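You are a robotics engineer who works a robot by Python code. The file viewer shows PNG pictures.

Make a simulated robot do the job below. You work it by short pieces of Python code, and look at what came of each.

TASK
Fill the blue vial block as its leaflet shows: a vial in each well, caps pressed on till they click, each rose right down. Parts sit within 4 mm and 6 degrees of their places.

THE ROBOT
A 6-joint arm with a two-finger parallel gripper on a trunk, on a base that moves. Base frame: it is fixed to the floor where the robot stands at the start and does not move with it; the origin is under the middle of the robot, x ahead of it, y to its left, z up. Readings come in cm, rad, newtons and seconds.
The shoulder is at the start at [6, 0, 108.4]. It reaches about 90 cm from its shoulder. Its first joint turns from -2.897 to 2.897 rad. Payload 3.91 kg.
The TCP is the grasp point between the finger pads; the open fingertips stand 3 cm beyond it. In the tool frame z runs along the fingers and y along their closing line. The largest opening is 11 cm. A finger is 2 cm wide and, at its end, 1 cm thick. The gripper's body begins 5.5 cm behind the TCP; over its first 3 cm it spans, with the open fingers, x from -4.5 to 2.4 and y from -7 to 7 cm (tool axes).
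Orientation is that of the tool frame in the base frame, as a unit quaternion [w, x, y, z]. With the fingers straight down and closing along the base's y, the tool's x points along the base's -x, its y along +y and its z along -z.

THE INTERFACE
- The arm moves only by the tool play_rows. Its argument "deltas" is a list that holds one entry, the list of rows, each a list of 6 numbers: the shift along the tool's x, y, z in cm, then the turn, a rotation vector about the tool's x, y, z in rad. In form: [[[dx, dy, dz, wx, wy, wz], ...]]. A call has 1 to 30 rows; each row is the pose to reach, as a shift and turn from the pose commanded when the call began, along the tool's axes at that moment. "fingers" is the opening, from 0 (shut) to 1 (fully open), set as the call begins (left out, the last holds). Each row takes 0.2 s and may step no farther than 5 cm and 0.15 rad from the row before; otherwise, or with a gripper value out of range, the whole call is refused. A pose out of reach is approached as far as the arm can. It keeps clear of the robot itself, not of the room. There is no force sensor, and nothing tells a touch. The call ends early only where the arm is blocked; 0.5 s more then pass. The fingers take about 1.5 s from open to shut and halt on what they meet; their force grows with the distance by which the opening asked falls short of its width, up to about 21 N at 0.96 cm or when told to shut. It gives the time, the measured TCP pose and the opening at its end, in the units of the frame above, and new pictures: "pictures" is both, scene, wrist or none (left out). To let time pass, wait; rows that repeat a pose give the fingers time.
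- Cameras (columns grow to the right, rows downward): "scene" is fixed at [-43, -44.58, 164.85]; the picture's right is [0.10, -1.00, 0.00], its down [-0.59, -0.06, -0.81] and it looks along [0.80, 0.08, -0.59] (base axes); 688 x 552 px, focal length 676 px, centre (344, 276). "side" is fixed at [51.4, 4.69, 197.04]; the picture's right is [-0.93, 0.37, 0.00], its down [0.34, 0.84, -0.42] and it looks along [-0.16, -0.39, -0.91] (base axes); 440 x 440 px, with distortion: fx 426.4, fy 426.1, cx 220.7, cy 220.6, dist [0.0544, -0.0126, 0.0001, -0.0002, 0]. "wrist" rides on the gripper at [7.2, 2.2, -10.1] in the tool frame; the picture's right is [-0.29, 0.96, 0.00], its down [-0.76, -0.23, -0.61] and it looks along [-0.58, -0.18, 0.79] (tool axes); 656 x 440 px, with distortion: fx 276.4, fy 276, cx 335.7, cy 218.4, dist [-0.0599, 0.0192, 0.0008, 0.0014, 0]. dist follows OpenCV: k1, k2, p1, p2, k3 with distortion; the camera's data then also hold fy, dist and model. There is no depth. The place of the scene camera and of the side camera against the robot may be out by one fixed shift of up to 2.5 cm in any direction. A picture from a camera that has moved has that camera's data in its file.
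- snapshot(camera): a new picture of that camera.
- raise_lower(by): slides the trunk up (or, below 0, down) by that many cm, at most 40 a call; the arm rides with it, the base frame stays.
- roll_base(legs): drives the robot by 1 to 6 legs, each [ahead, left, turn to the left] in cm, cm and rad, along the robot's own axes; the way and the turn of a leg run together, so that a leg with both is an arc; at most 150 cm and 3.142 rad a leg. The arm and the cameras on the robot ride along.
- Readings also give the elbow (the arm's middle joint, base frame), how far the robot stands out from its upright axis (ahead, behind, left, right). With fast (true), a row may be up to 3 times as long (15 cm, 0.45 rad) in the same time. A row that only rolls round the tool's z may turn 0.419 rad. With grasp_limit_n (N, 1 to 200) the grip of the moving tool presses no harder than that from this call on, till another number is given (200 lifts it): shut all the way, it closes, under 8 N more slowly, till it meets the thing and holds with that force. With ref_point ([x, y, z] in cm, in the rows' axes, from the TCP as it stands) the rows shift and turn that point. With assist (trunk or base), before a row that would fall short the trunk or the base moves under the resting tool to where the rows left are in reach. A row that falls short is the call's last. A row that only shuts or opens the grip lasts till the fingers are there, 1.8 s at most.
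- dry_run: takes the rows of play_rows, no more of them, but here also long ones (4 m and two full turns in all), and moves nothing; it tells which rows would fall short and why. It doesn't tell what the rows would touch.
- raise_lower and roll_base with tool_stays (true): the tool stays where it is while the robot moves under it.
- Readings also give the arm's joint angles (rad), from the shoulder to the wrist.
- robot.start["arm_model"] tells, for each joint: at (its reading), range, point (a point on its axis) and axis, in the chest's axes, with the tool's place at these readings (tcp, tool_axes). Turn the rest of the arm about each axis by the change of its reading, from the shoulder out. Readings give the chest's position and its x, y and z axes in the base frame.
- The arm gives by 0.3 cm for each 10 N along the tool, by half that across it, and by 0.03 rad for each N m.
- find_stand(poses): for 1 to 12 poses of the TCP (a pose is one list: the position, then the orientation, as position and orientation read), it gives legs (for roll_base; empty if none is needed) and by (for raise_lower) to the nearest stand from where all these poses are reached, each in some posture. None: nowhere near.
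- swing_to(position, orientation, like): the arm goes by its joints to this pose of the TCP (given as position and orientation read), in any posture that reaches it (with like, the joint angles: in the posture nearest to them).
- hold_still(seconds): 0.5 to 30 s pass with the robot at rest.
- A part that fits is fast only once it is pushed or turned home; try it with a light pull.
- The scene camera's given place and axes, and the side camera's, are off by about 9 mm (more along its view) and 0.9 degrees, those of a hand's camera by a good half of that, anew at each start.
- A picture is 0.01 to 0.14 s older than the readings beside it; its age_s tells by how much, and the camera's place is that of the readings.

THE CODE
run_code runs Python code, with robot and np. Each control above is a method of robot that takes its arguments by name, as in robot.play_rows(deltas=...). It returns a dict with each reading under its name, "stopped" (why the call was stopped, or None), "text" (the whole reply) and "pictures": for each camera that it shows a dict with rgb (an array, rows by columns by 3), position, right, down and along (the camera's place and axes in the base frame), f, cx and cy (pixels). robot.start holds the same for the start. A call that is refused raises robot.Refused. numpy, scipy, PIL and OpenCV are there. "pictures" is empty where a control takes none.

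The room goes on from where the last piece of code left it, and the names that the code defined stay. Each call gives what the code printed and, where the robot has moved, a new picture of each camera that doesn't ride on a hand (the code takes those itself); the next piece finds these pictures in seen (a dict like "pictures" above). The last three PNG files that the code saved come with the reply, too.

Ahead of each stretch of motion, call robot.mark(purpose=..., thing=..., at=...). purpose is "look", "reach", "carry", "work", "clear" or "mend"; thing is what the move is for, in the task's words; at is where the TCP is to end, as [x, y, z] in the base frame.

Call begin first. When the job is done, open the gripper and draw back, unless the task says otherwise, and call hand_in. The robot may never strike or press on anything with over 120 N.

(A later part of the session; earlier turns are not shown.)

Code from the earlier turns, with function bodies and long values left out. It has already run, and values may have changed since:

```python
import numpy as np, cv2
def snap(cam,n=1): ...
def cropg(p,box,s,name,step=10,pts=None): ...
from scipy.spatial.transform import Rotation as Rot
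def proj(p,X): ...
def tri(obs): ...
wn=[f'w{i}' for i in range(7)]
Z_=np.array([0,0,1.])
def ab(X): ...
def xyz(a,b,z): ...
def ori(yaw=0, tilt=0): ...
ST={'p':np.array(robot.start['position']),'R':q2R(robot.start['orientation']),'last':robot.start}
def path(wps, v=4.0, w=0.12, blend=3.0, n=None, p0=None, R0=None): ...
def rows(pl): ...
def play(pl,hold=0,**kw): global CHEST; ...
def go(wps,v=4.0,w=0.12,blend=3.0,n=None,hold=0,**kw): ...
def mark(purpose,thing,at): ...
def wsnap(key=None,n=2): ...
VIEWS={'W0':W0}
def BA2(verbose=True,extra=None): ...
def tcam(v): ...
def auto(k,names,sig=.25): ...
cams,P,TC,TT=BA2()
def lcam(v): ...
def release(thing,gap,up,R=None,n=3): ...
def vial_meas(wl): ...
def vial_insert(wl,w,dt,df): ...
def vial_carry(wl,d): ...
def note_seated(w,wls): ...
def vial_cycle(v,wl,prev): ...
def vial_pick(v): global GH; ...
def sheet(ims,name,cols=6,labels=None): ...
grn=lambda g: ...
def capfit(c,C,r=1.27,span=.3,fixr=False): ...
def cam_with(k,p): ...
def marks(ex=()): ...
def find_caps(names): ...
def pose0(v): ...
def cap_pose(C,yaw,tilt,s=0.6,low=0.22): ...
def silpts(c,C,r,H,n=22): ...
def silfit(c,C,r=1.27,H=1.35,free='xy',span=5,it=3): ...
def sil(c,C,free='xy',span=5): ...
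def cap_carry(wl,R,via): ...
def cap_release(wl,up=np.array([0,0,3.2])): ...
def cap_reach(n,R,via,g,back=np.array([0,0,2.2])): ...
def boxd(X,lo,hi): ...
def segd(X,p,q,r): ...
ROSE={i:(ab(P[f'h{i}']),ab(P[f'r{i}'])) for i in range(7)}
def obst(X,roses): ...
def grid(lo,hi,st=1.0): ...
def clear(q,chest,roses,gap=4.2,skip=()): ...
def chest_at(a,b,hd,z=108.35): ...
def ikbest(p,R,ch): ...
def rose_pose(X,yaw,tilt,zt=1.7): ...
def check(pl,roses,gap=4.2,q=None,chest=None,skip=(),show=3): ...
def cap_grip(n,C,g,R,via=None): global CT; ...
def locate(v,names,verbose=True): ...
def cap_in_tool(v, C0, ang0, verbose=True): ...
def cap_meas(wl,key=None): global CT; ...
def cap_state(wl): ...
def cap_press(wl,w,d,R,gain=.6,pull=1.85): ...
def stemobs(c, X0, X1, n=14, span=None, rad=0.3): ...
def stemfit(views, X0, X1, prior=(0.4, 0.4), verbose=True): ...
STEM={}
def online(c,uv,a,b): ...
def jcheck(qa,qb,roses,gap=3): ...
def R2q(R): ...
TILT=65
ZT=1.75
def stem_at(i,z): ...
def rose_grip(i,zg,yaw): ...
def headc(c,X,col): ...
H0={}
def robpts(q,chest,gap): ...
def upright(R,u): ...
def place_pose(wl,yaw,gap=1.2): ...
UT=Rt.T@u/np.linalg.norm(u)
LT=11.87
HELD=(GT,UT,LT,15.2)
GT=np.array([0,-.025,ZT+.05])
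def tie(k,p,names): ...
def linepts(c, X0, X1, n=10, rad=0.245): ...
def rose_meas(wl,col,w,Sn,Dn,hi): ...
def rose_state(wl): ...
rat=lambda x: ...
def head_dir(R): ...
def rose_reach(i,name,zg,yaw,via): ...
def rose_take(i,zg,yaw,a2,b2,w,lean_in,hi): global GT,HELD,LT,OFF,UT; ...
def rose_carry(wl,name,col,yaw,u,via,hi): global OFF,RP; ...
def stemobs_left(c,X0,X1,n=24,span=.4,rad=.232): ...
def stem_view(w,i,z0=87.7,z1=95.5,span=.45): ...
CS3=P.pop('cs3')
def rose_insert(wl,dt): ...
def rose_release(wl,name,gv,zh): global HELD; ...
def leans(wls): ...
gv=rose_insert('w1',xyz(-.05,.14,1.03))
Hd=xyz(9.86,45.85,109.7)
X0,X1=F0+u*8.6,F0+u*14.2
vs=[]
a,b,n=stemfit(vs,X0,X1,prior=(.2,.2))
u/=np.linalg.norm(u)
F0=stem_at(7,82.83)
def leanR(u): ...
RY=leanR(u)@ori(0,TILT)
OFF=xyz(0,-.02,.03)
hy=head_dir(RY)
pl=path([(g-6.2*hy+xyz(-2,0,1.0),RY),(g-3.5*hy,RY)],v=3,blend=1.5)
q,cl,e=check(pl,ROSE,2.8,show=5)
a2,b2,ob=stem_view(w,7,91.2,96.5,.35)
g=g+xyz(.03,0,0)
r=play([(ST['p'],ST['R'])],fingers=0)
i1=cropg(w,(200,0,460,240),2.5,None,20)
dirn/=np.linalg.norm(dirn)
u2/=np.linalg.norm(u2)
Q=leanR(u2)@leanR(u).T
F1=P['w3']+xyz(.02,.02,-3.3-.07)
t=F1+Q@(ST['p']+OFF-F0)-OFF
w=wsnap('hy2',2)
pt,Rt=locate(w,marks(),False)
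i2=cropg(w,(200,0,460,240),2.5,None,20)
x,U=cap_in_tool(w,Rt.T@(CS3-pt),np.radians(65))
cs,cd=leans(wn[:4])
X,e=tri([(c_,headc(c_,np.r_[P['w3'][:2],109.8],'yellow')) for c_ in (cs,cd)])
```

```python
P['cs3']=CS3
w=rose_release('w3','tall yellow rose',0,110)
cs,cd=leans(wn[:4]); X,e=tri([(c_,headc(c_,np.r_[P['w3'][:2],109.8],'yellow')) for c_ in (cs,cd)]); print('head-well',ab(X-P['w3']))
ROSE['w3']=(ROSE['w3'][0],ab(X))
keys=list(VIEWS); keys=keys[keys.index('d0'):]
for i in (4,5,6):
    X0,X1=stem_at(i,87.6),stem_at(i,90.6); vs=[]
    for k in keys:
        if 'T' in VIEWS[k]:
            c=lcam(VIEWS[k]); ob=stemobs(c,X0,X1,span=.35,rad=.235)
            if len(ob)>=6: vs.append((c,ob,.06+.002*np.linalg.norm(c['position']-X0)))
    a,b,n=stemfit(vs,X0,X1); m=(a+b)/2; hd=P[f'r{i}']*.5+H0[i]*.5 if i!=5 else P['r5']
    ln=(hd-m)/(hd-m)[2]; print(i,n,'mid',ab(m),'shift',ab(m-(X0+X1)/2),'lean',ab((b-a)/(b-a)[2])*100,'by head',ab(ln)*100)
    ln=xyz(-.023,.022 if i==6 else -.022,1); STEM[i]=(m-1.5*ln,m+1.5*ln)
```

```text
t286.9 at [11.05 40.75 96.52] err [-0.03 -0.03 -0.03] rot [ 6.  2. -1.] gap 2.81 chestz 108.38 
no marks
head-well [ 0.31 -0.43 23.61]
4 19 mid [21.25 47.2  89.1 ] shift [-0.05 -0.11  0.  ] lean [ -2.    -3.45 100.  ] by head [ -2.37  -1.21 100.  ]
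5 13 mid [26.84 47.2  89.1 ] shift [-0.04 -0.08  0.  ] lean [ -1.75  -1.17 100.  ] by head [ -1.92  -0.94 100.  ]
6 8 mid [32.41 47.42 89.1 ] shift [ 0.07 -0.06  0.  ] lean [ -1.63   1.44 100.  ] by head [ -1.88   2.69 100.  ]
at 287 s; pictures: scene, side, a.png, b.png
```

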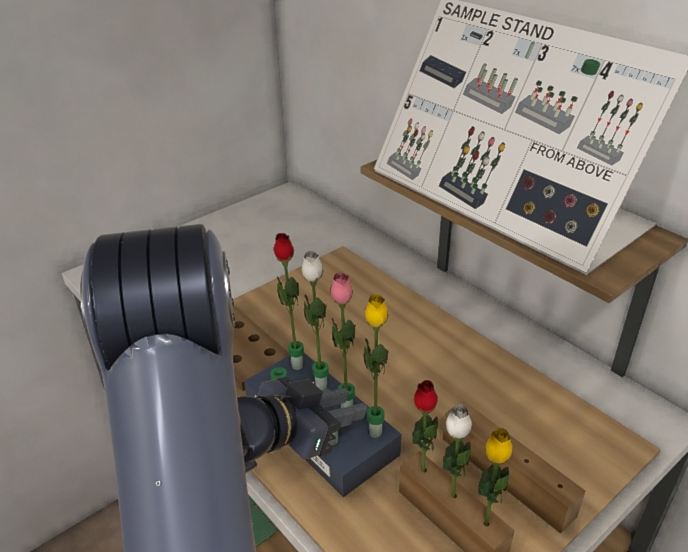

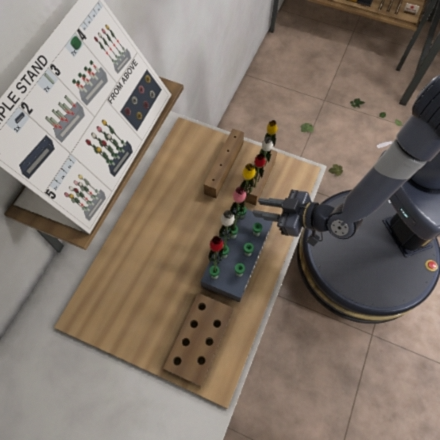

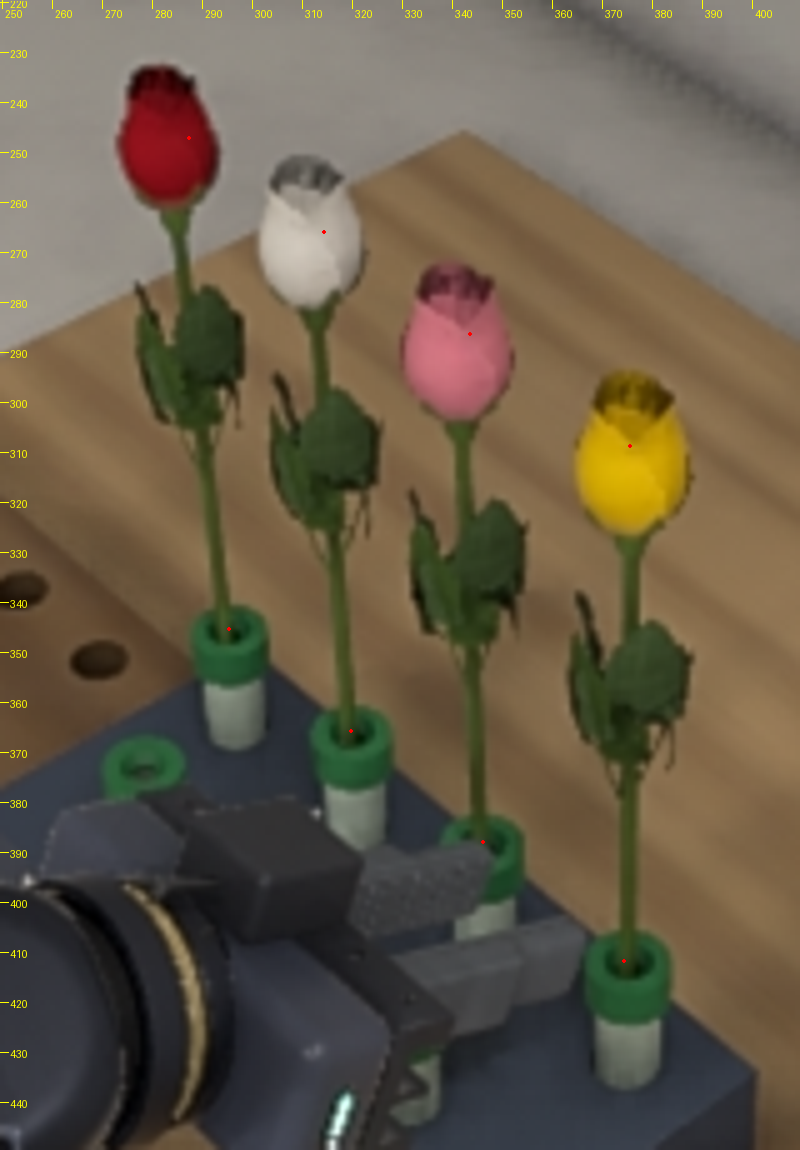

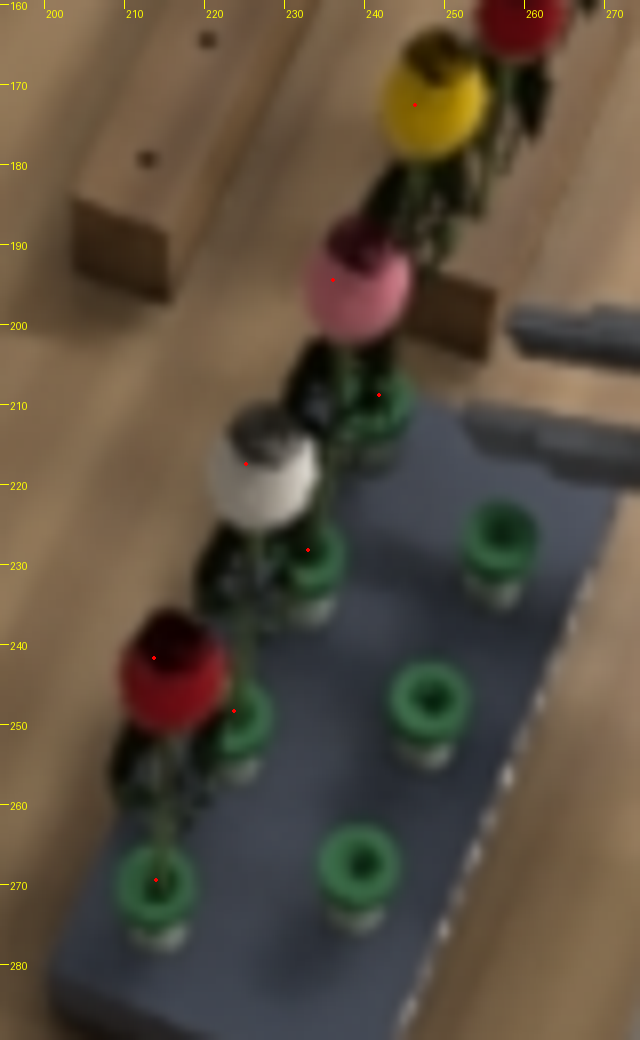

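```python
TILT=73; ZT=1.85; OFF=xyz(0,-.02,.03)
for i in (4,5,6): ROSE[i]=(ab(stem_at(i,87.1)),ab(stem_at(i,101.4)))
def rose_reach(i,name,zg,yaw,via):
    g,R=rose_pose(stem_at(i,zg),yaw,TILT,ZT); mark('reach',name,g)
    pl=path(via+[(g-7*head_dir(R)+[0,0,1.2],R),(g-4*head_dir(R)-OFF,R)],v=3.6,blend=2.5)
    q,cl,e=check(pl,ROSE,2.4,show=4); assert cl>1.0 and e<.01 and q[5]<0
    check(path([(g,R)],p0=pl[-1][0],R0=R),{k:v for k,v in ROSE.items() if k!=i},2.4,q=q)
    tx=robot.dry_run(deltas=[rows(pl)])['text']; assert 'every row' in tx,tx
    play(pl,fingers=2.4/11); w=wsnap('ar%d'%i,3); locate(w,[],False)
    a,b,ob=stem_view(w,i,87.6,90.7); cropg(w,(0,0,656,440),1.5,'b.png',40,[o[0] for o in ob]); return w,a,b,ob
w,a2,b2,ob=rose_reach(5,'short white rose',90.55,6,[(xyz(18,38.5,95.5),ori(4,70))])
```

```text
rows 8 ik err 0.00 max dq [0.09 0.06 0.   0.11 0.14 0.09 0.14] q end [ 0.11  1.    0.    2.2   0.54 -1.33  0.03] min|q6| 0.96
 closest [(2.4, ('fing', 'rose5'), 7), (3.0, ('fing', 'rose6'), 7), (3.1, ('cam', 'table'), 7), (3.7, ('fing', 'rose4'), 7)]
 rows 3 ik err 0.00 max dq [0.04 0.01 0.   0.05 0.03 0.05 0.03] q end [ 0.19  0.99  0.    2.1   0.48 -1.23 -0.02] min|q6| 1.23
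 closest [(0.8, ('fing', 'rose6'), 2), (1.0, ('fing', 'rose4'), 2), (2.7, ('fing', 'holdS'), 1)]
t289.6 at [27.44 41.45 91.1 ] err [ 0.02 -0.    0.04] rot [-2. -2.  3.] gap 2.4 chestz 108.38 
 stem 5 both 24 foot [26.93 47.23 87.6 ] shift [ 0.05 -0.01  0.  ] [ 0.06 -0.01  0.  ] lean [ -1.95  -2.32 100.  ]
at 290 s; pictures: scene, side, b.png
```

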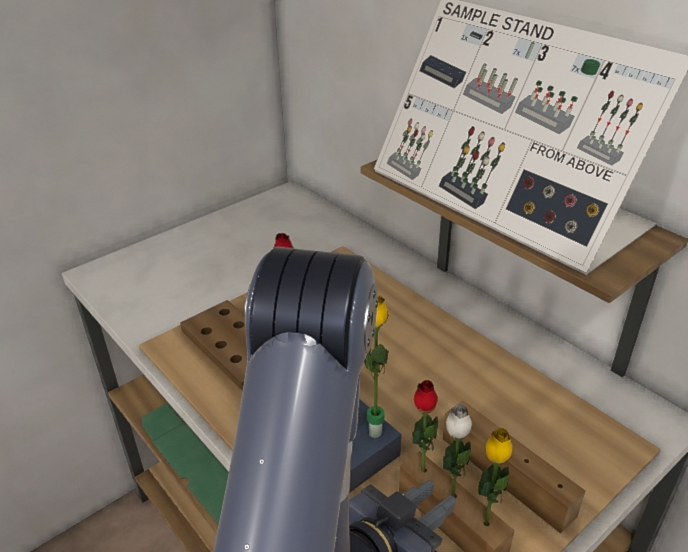

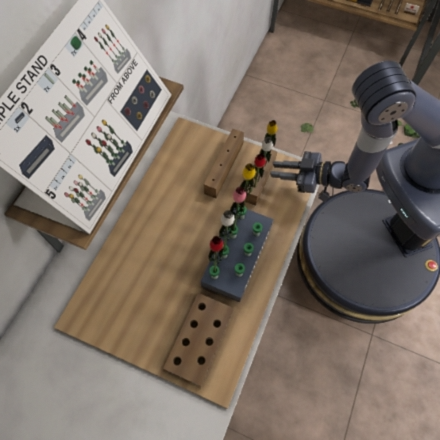

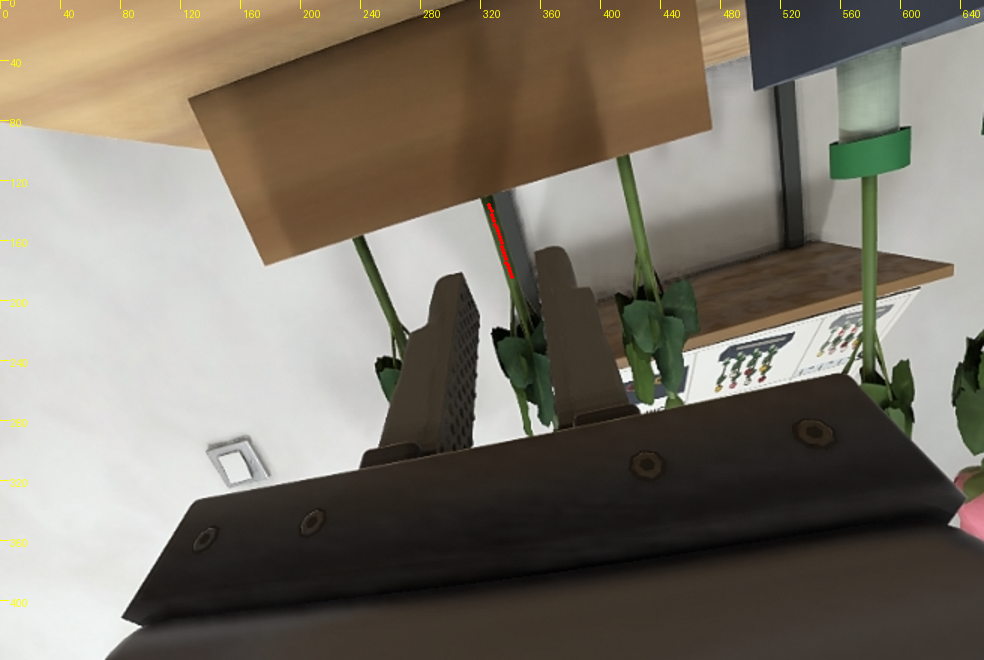

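```python
def short_take(i,yaw,a2,b2,w,zg=90.55):
    global OFF,UT,GT,LT,HELD
    ln=xyz(-.022,.022 if i==6 else -.021,1); m=(a2+b2)/2; STEM[i]=(m-1.5*ln,m+1.5*ln); OFF=(OFF+w['T'][0]-w['cp'])/2
    R=ori(yaw,TILT); X=stem_at(i,zg); y=R[:,1]; X=X+y*((stem_at(i,84.3)-X)@y)+.025*y
    go([(X-ZT*R[:,2]-OFF,R)],n=4)
    w=wsnap('gr%d'%i,2); p1,Rt=locate(w,[],False); a,b,ob=stem_view(w,i,87.6,90.3,.35); m=(a+b)/2; off=(m-ln*(m[2]-84.3)-p1)@Rt[:,1]; print(' hole axis off the pads by %.2f'%off)
    i1=cropg(w,(240,60,440,300),3,None,20); i1.save('c.png'); assert abs(off)<.3
    r=play([(ST['p'],ST['R'])],fingers=0,grasp_limit_n=200)
    w=wsnap('hr%d'%i,2); pt,Rt=locate(w,[],False); sheet([i1,cropg(w,(240,60,440,300),3,None,20)],'c.png'); assert .2<r['finger_gap']<.6
    pt=(pt+p1)/2; h=head_dir(Rt); u=Z_+(ln@h)*h; u=u-(u@Rt[:,1])*Rt[:,1]; u/=np.linalg.norm(u); UT=Rt.T@u
    G=Rt.T@(stem_at(i,zg)-pt); G[1]=-.025; GT=G-UT*(G[0]/UT[0]); LT=(pt+Rt@GT)[2]-81.4
    print(' grip',GT,'below grip %.2f'%LT); HELD=(GT,UT,LT,10.9); del ROSE[i]; return u
u=short_take(5,6,a2,b2,w)
```

```text
t290.8 at [27.18 45.47 91.17] err [-0.01  0.02  0.11] rot [-4. -2.  3.] gap 2.4 chestz 108.38 
 stem 5 left 11 foot [26.87 47.22 87.6 ] shift [-0.07 -0.    0.  ] [-0.05 -0.02  0.  ] lean [ -1.57  -2.59 100.  ]
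 hole axis off the pads by 0.02
t291.7 at [27.15 45.47 91.17] err [-0.04  0.03  0.11] rot [-3. -4.  2.] gap 1.14 chestz 108.33 
Traceback (most recent call last):
  File "code87", line 14, in <module>
    u=short_take(5,6,a2,b2,w)
  File "code87", line 10, in short_take
    w=wsnap('hr%d'%i,2); pt,Rt=locate(w,[],False); sheet([i1,cropg(w,(240,60,440,300),3,None,20)],'c.png'); assert .2<r['finger_gap']<.6
                                                                                                                   ^^^^^^^^^^^^^^^^^^^^^
AssertionError
at 292 s; pictures: scene, side, c.png
```

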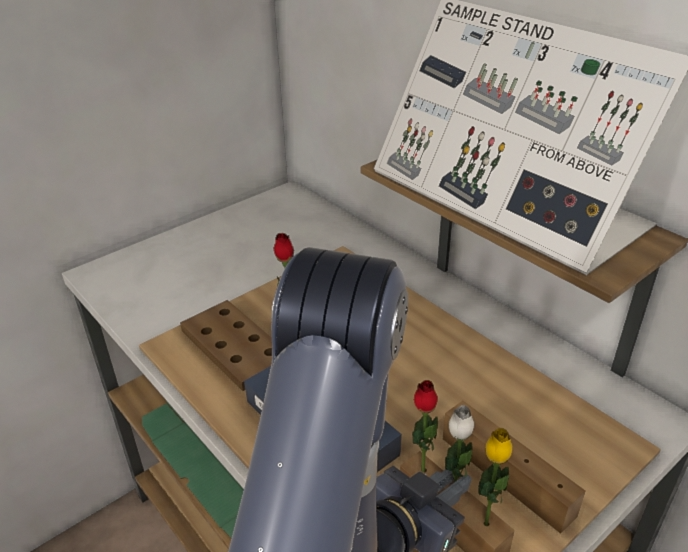

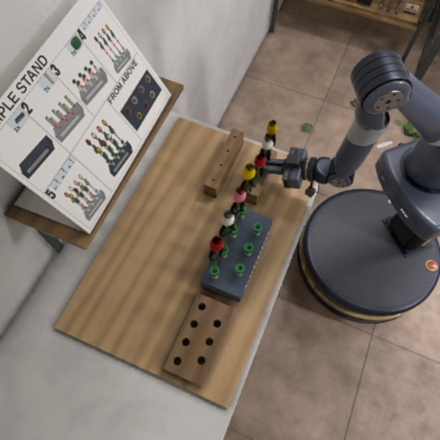

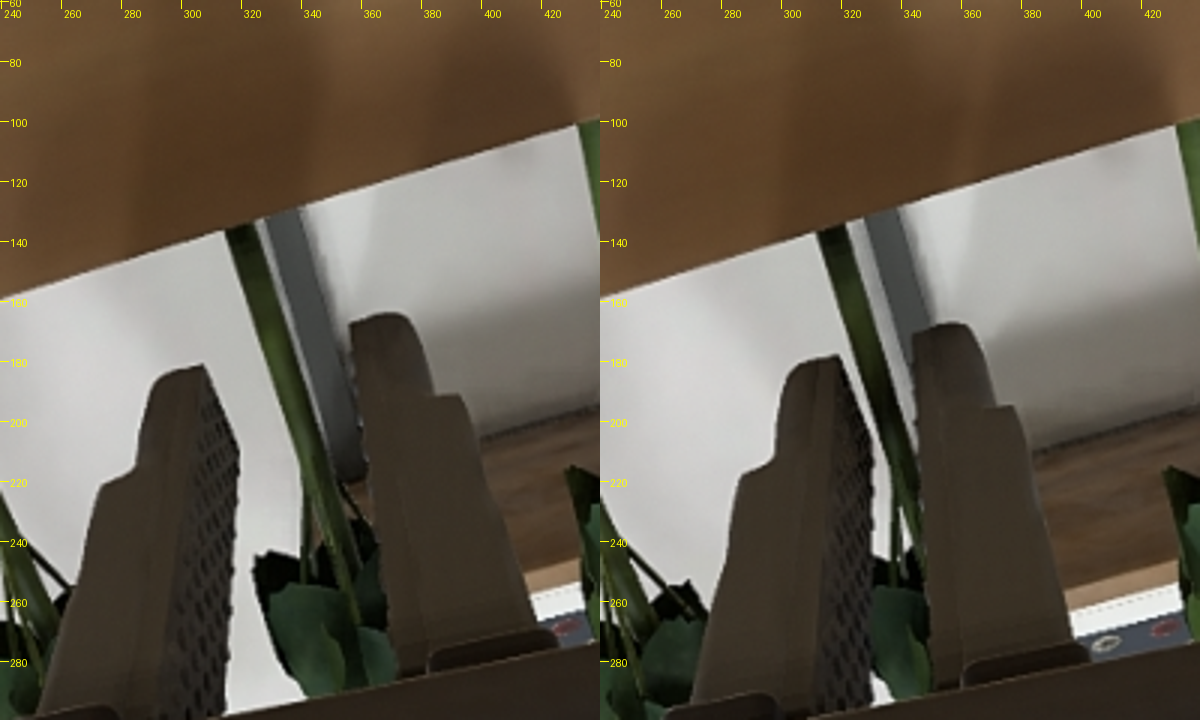

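```python
s=robot.snapshot(camera='wrist'); print(s['text'])
w=wsnap('hr5b',4); locate(w,[],False); c=lcam(w)
cropg(np.clip(w['rgb']*1.5,0,255).astype(np.uint8),(280,120,400,300),6,'a.png',10,proj(c,[stem_at(5,z) for z in np.arange(88,94,1.0)]))
Sn=snap('scene',6); cropg(Sn,(410,390,510,520),8,'b.png',10)
sheet([cropg(VIEWS[k],b,4,None,20) for k,b in [('ar2',(500,60,656,260)),('ar0',(500,40,656,240))]],'c.png')
```

```text
taken
at 292 s; pictures: a.png, b.png, c.png
```

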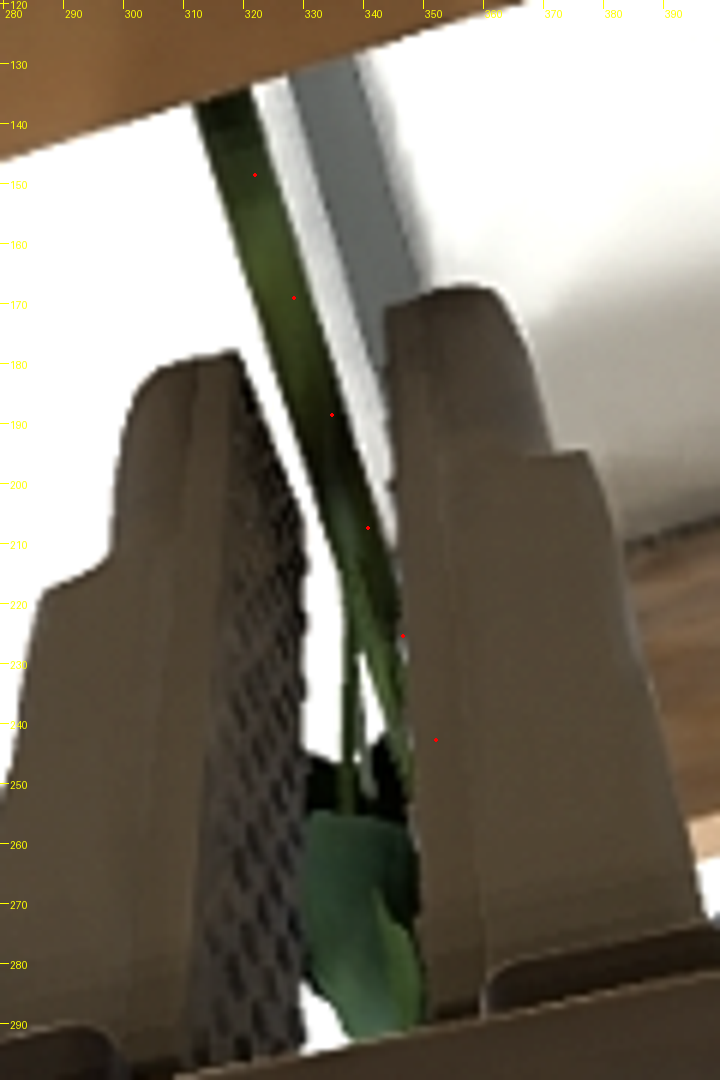

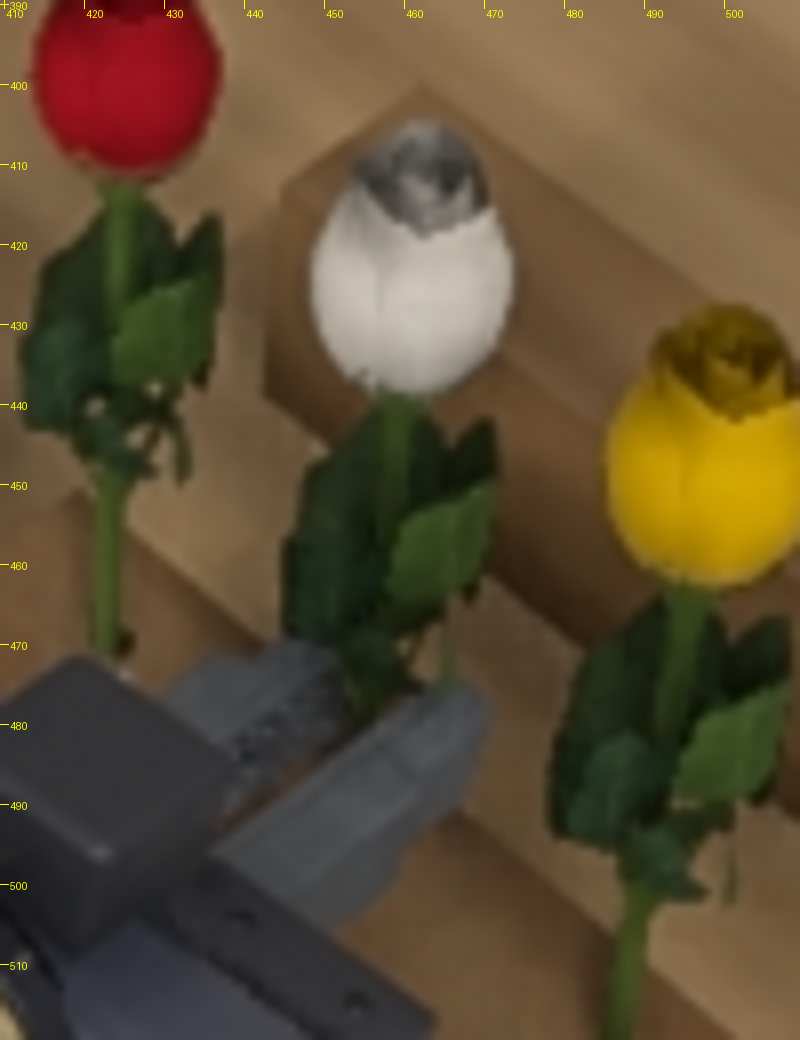

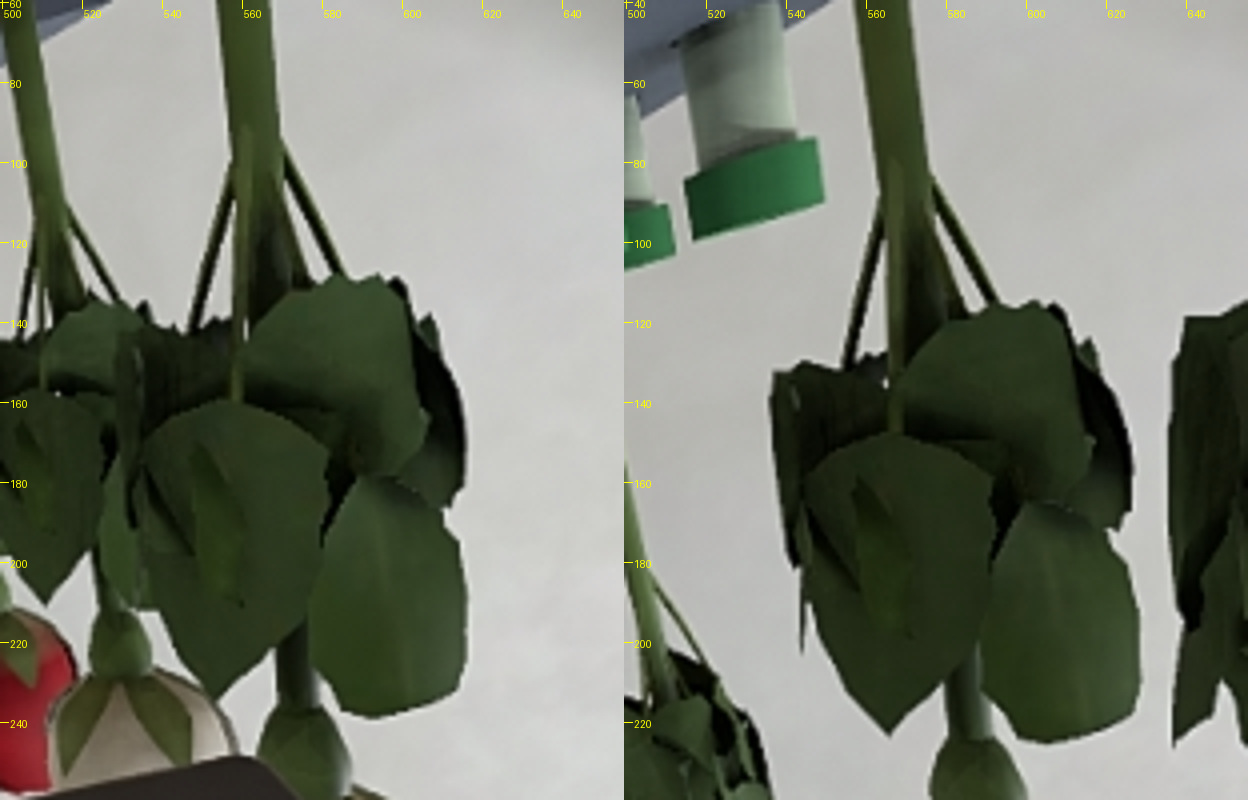

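```python
OFF=xyz(-.02,.01,.09)
t=ST['p']+xyz(0.01,.02,-.88); mark('mend','short white rose',t)
play([(ST['p'],ST['R']),(ST['p']+(t-ST['p'])*.3,ST['R']),(ST['p']+(t-ST['p'])*.8,ST['R']),(t,ST['R'])],fingers=2.2/11)
w=wsnap('gr5b',2); p1,Rt=locate(w,[],False); i1=cropg(w,(240,60,440,300),3,None,20)
r=play([(ST['p'],ST['R'])],fingers=0,grasp_limit_n=200)
w=wsnap('hr5c',2); pt,Rt=locate(w,[],False); sheet([i1,cropg(w,(240,60,440,300),3,None,20)],'c.png')
def short_held(i,pt,Rt,zg):
    global UT,GT,LT,HELD
    ln=xyz(-.022,.022 if i==6 else -.021,1); h=head_dir(Rt); u=Z_+(ln@h)*h; u=u-(u@Rt[:,1])*Rt[:,1]; u/=np.linalg.norm(u); UT=Rt.T@u
    G=Rt.T@(stem_at(i,zg)-pt); G[1]=-.025; GT=G-UT*(G[0]/UT[0]); LT=(pt+Rt@GT)[2]-81.4
    print(' grip',GT,'below grip %.2f'%LT); HELD=(GT,UT,LT,11.6); ROSE.pop(i,None); return u
u=short_held(5,(pt+p1)/2,Rt,89.8)
Sn=snap('scene',6); cropg(Sn,(410,390,510,520),8,'b.png',10,proj(cams['S'],[stem_at(5,101.4)]))
```

```text
t293.1 at [27.13 45.43 90.13] err [-0.07 -0.03 -0.05] rot [ 1. -2.  2.] gap 2.26 chestz 108.33 
t293.9 at [27.27 45.62 90.12] err [ 0.07  0.15 -0.06] rot [-4. -4.  2.] gap 0.4 chestz 108.33 
 grip [ 0.   -0.03  1.79] below grip 8.27
at 294 s; pictures: scene, side, c.png, b.png
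```

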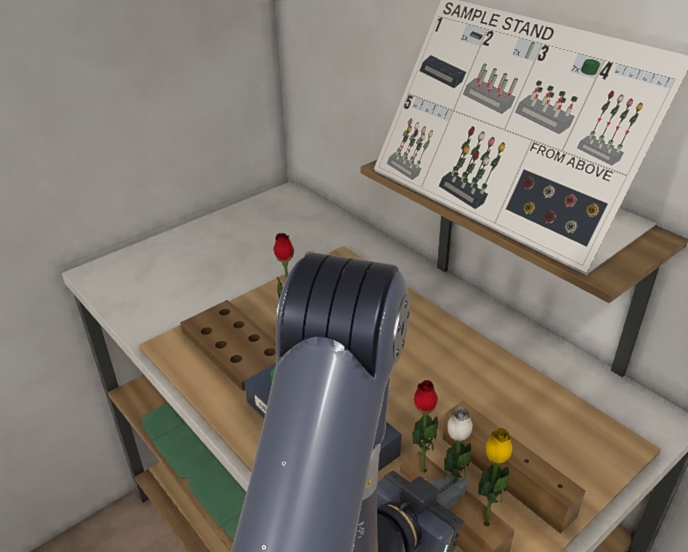

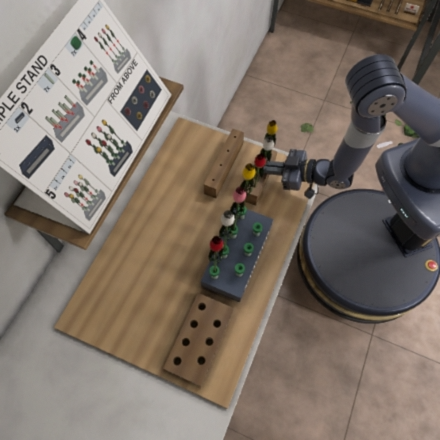

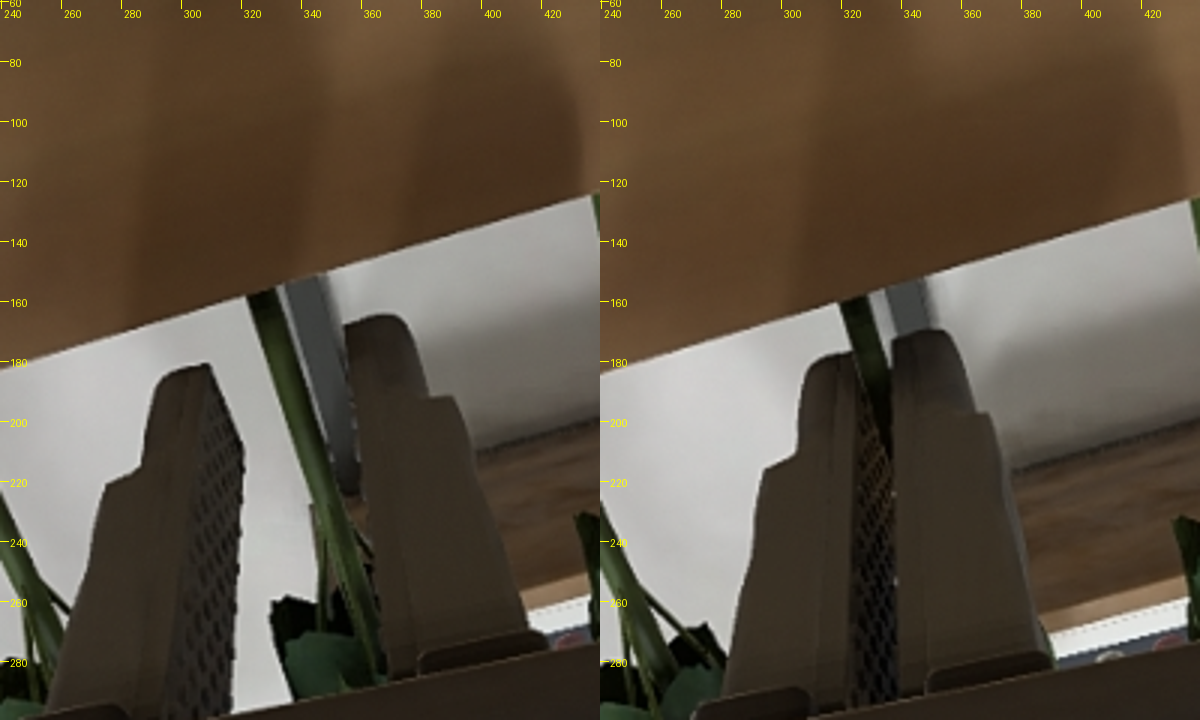

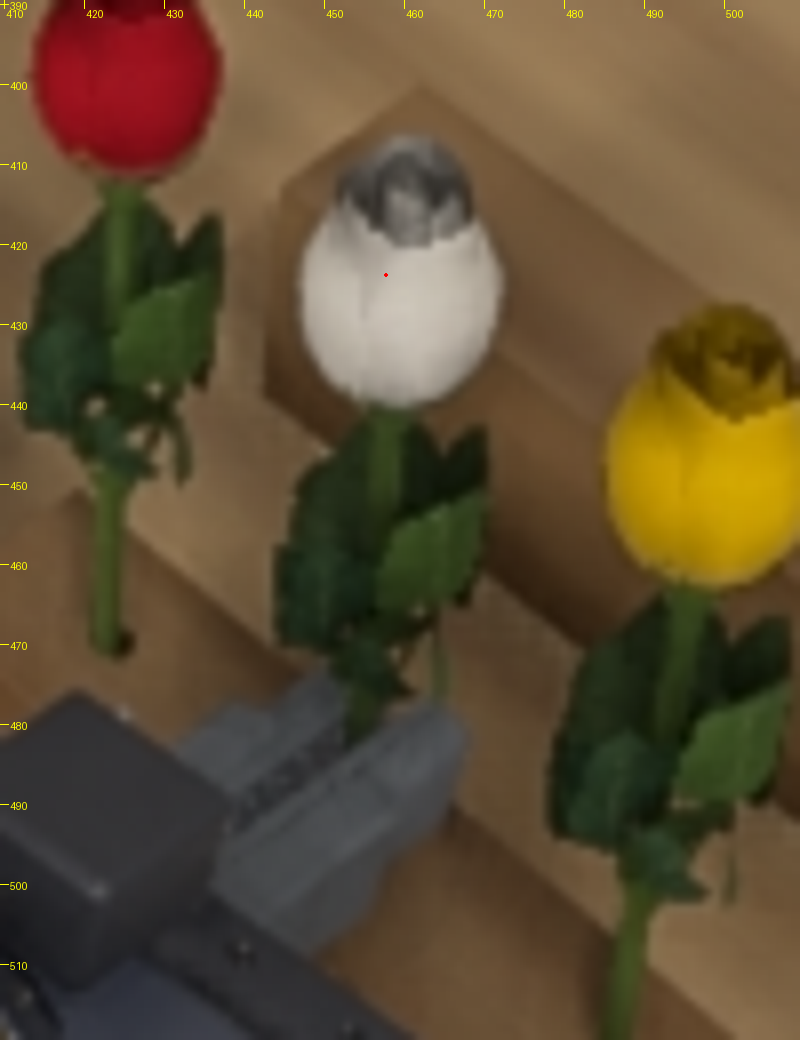

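```python
dt,ln=rose_carry('w6','short white rose','white',5,u,[(xyz(25,39,101.6),ori(5,TILT)),(xyz(12,38.3,102),ori(5,TILT))],11.7)
```

```text
rows 12 ik err 0.00 max dq [0.11 0.12 0.   0.1  0.14 0.09 0.08] q end [-0.32  0.77  0.    1.81  1.26 -1.   -0.57] min|q6| 1.00
 closest [(0.9, ('bloom', 'rose6'), 0), (1.5, ('fing', 'rose6'), 0), (1.6, ('bloom', 'rose4'), 3), (1.8, ('bloom', 'rosew2'), 11), (2.2, ('bloom', 'rosew3'), 10)]
t297.0 at [  8.1   39.92 100.12] err [-0.01 -0.04 -0.16] rot [-2. -4.  6.] gap 0.4 chestz 108.33 
 tie S [-0.23 -0.04]
 tie D [ 0.26 -0.41]
 pts 10 1 16 head px [] 
 model tip-cap [-0.05 -0.03  0.93] seen tip-cap [-0.04  0.14  0.93] lean [ -0.41  -0.36 100.  ]
at 297 s; pictures: scene, side, b.png, a.png
```

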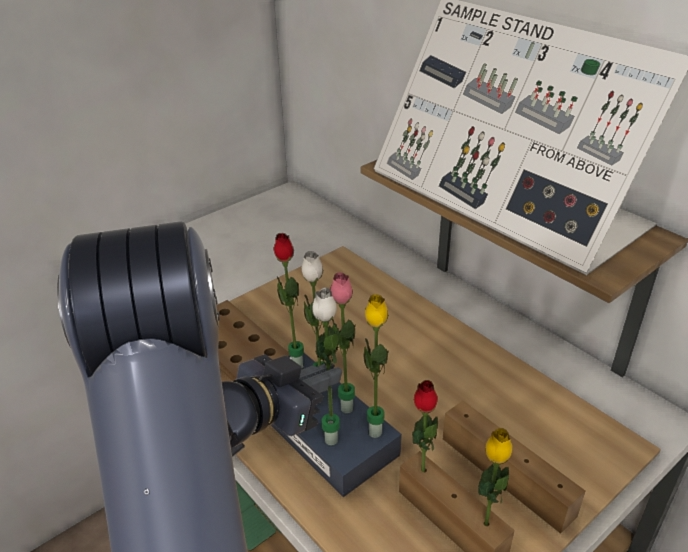

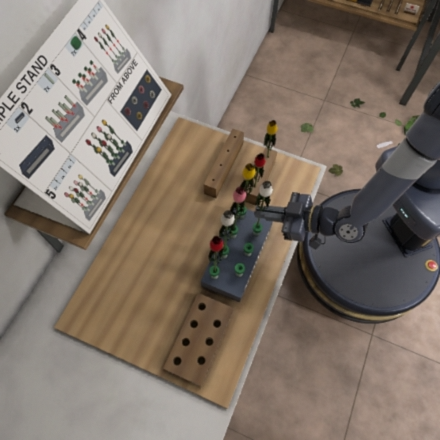

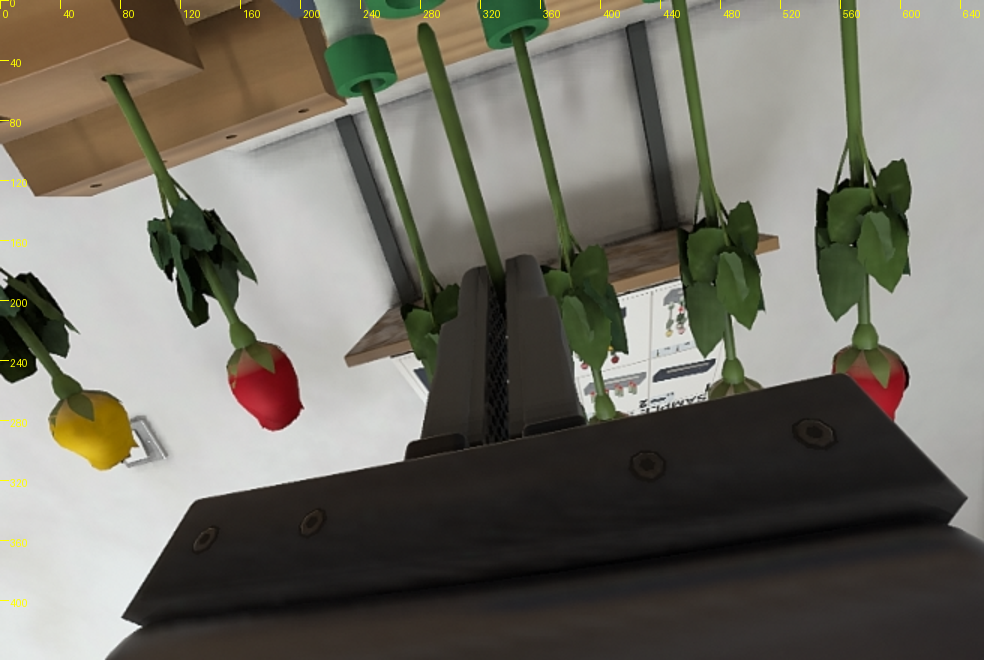

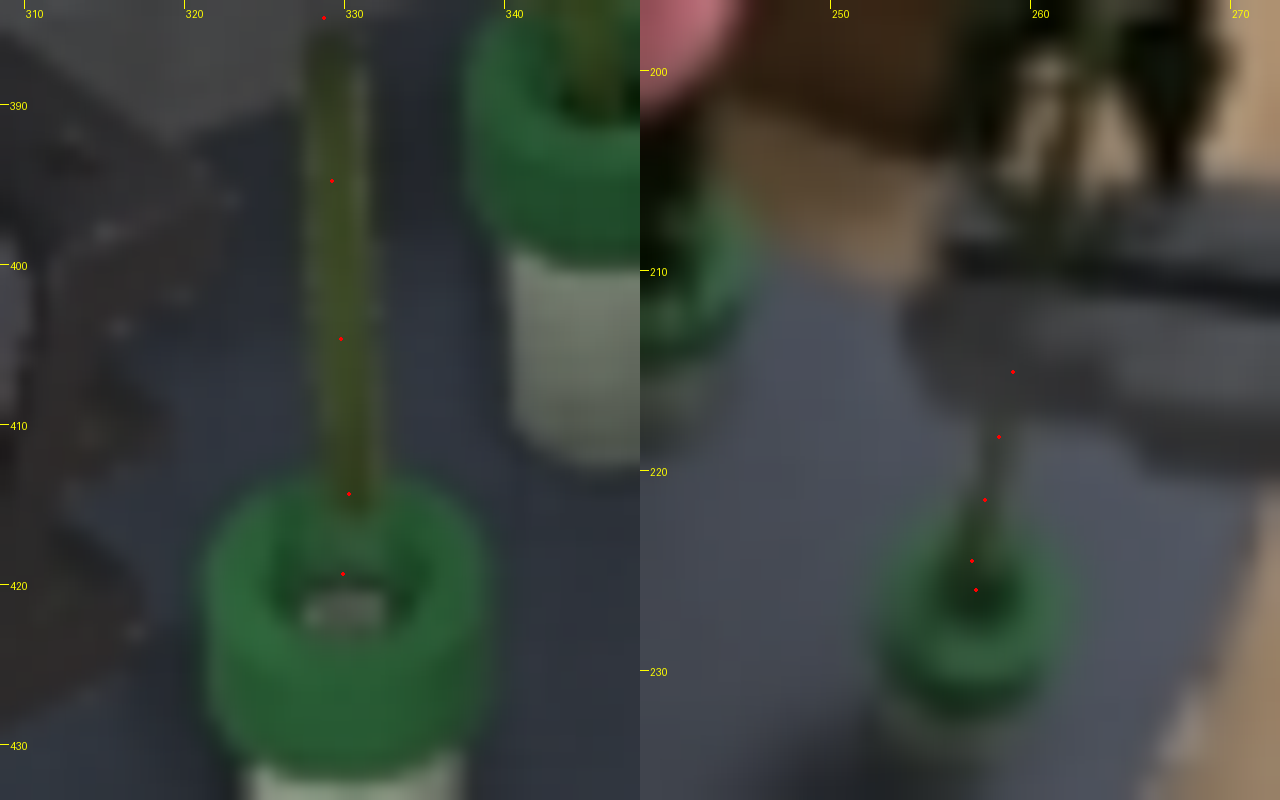

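```python
def short_insert(wl,dt,w):
    assert np.linalg.norm(dt[:2])<.45
    p=ST['p']-.85*np.r_[dt[:2],0]; h=dt[2]; R=ST['R']; rat=lambda x:(p-[0,0,h-x],R)
    dmax=-(LT+(R@(np.array([.95,0,2.9])-GT))[2]-.2); print(' deepest',dmax)
    play([rat(.55),rat(.15),rat(-.4),rat(-1.2)]); w1,gv=rose_state(wl); assert gv<.3
    play([rat(x) for x in (-2.2,-3.6,-5.0,dmax+.9,dmax+.3,dmax)]); w2,gv=rose_state(wl)
    pt,Rt=w2['T']; x,U=cap_in_tool(w2,Rt.T@(P['cs'+wl[1]]-pt),np.radians(TILT)); print(' fingertip over cap %.2f'%(Rt@(np.array([.95,0,2.9])-x[:3]))[2],'foot under cap top %.2f'%(Rt@(GT-LT*UT-x[:3]))[2])
    sheet([cropg(x_,(230,20,430,260),3,None,20) for x_ in (w1,w2)],'c.png'); return gv
gv=short_insert('w6',xyz(-.04,.1,.93),None)
```

```text
deepest -6.824742290346728
t298.2 at [ 8.21 39.83 98.06] err [ 0.07 -0.04 -0.09] rot [-2. -4.  6.] gap 0.4 chestz 108.33 
  tip-cap [ 0.05 -0.1  -1.19] give [-0.01 -0.02 -0.06]
t299.7 at [ 8.07 39.76 92.49] err [-0.08 -0.11 -0.03] rot [-2. -4.  3.] gap 0.4 chestz 108.33 
  tip-cap [-0.04 -0.18 -6.8 ] give [-0.09 -0.1  -0.05]
 cap in tool [ 1.31 -0.04  2.08] angle 72.6 inl 41 64
 fingertip over cap 0.08 foot under cap top -6.94
at 300 s; pictures: scene, side, c.png
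```

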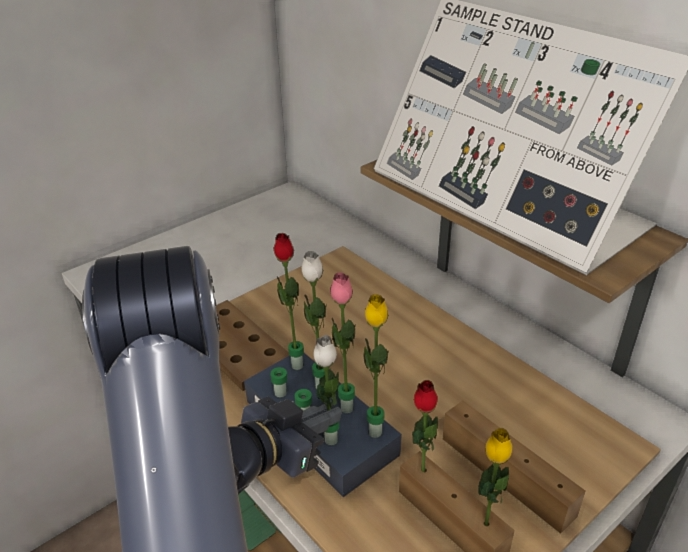

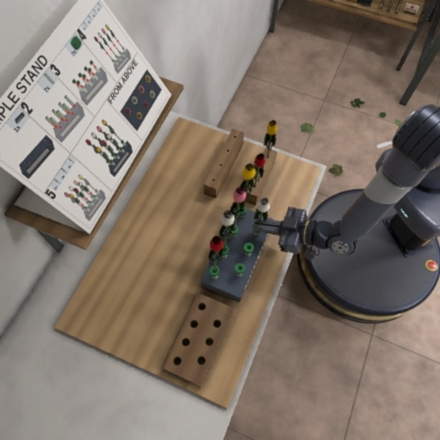

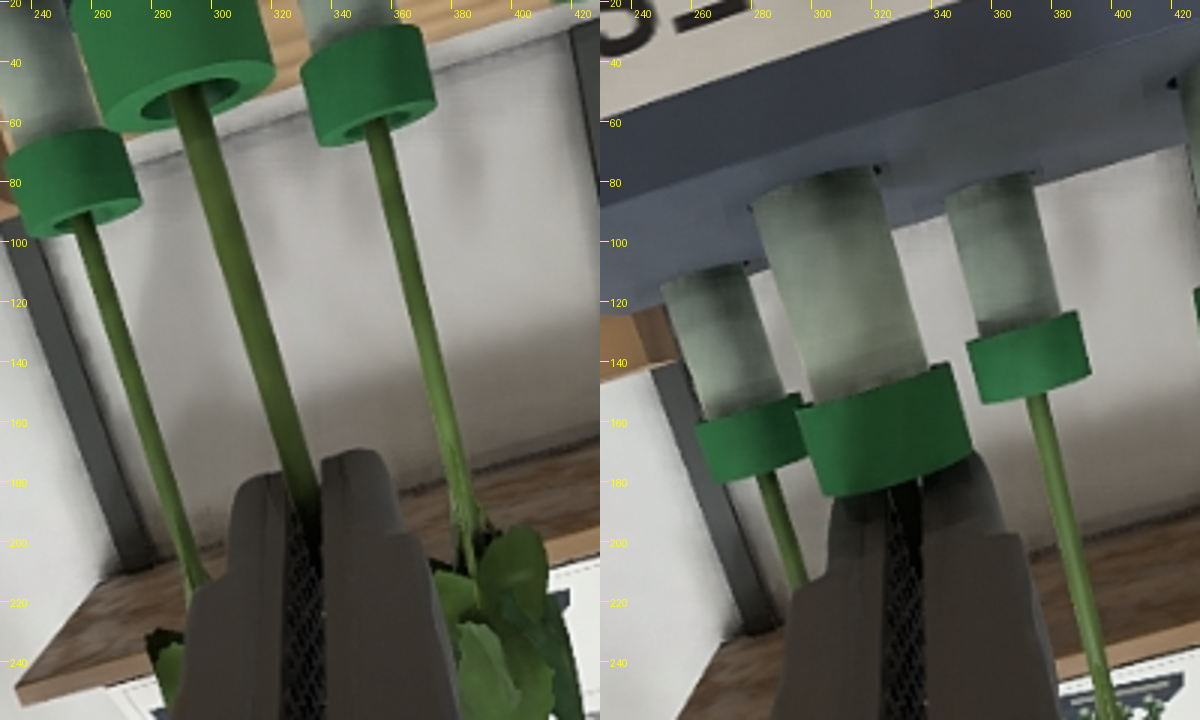

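```python
def short_release(wl,name,zh=102.7,op=2.8):
    global HELD
    HELD=None; h=head_dir(ST['R']); t=ST['p']-5.2*h+[0,0,.6]; mark('clear',name,t)
    play([(ST['p'],ST['R'])]*2+path([(t,ST['R'])],n=4),fingers=op/11)
    ROSE[wl]=(ab(P['cs'+wl[1]]),np.r_[ab(P['cs'+wl[1]])[:2],zh])
    w=wsnap('rr'+wl[1],2); locate(w,marks()); return w
w=short_release('w6','short white rose')
cropg(w,(0,0,656,440),1.5,'c.png',40)
cs,cd=leans(wn)
```

```text
t302.5 at [ 8.51 34.62 93.12] err [-0.08 -0.07 -0.  ] rot [-2. -5. -3.] gap 2.84 chestz 108.33 
no marks
at 303 s; pictures: scene, side, c.png, a.png, b.png
```

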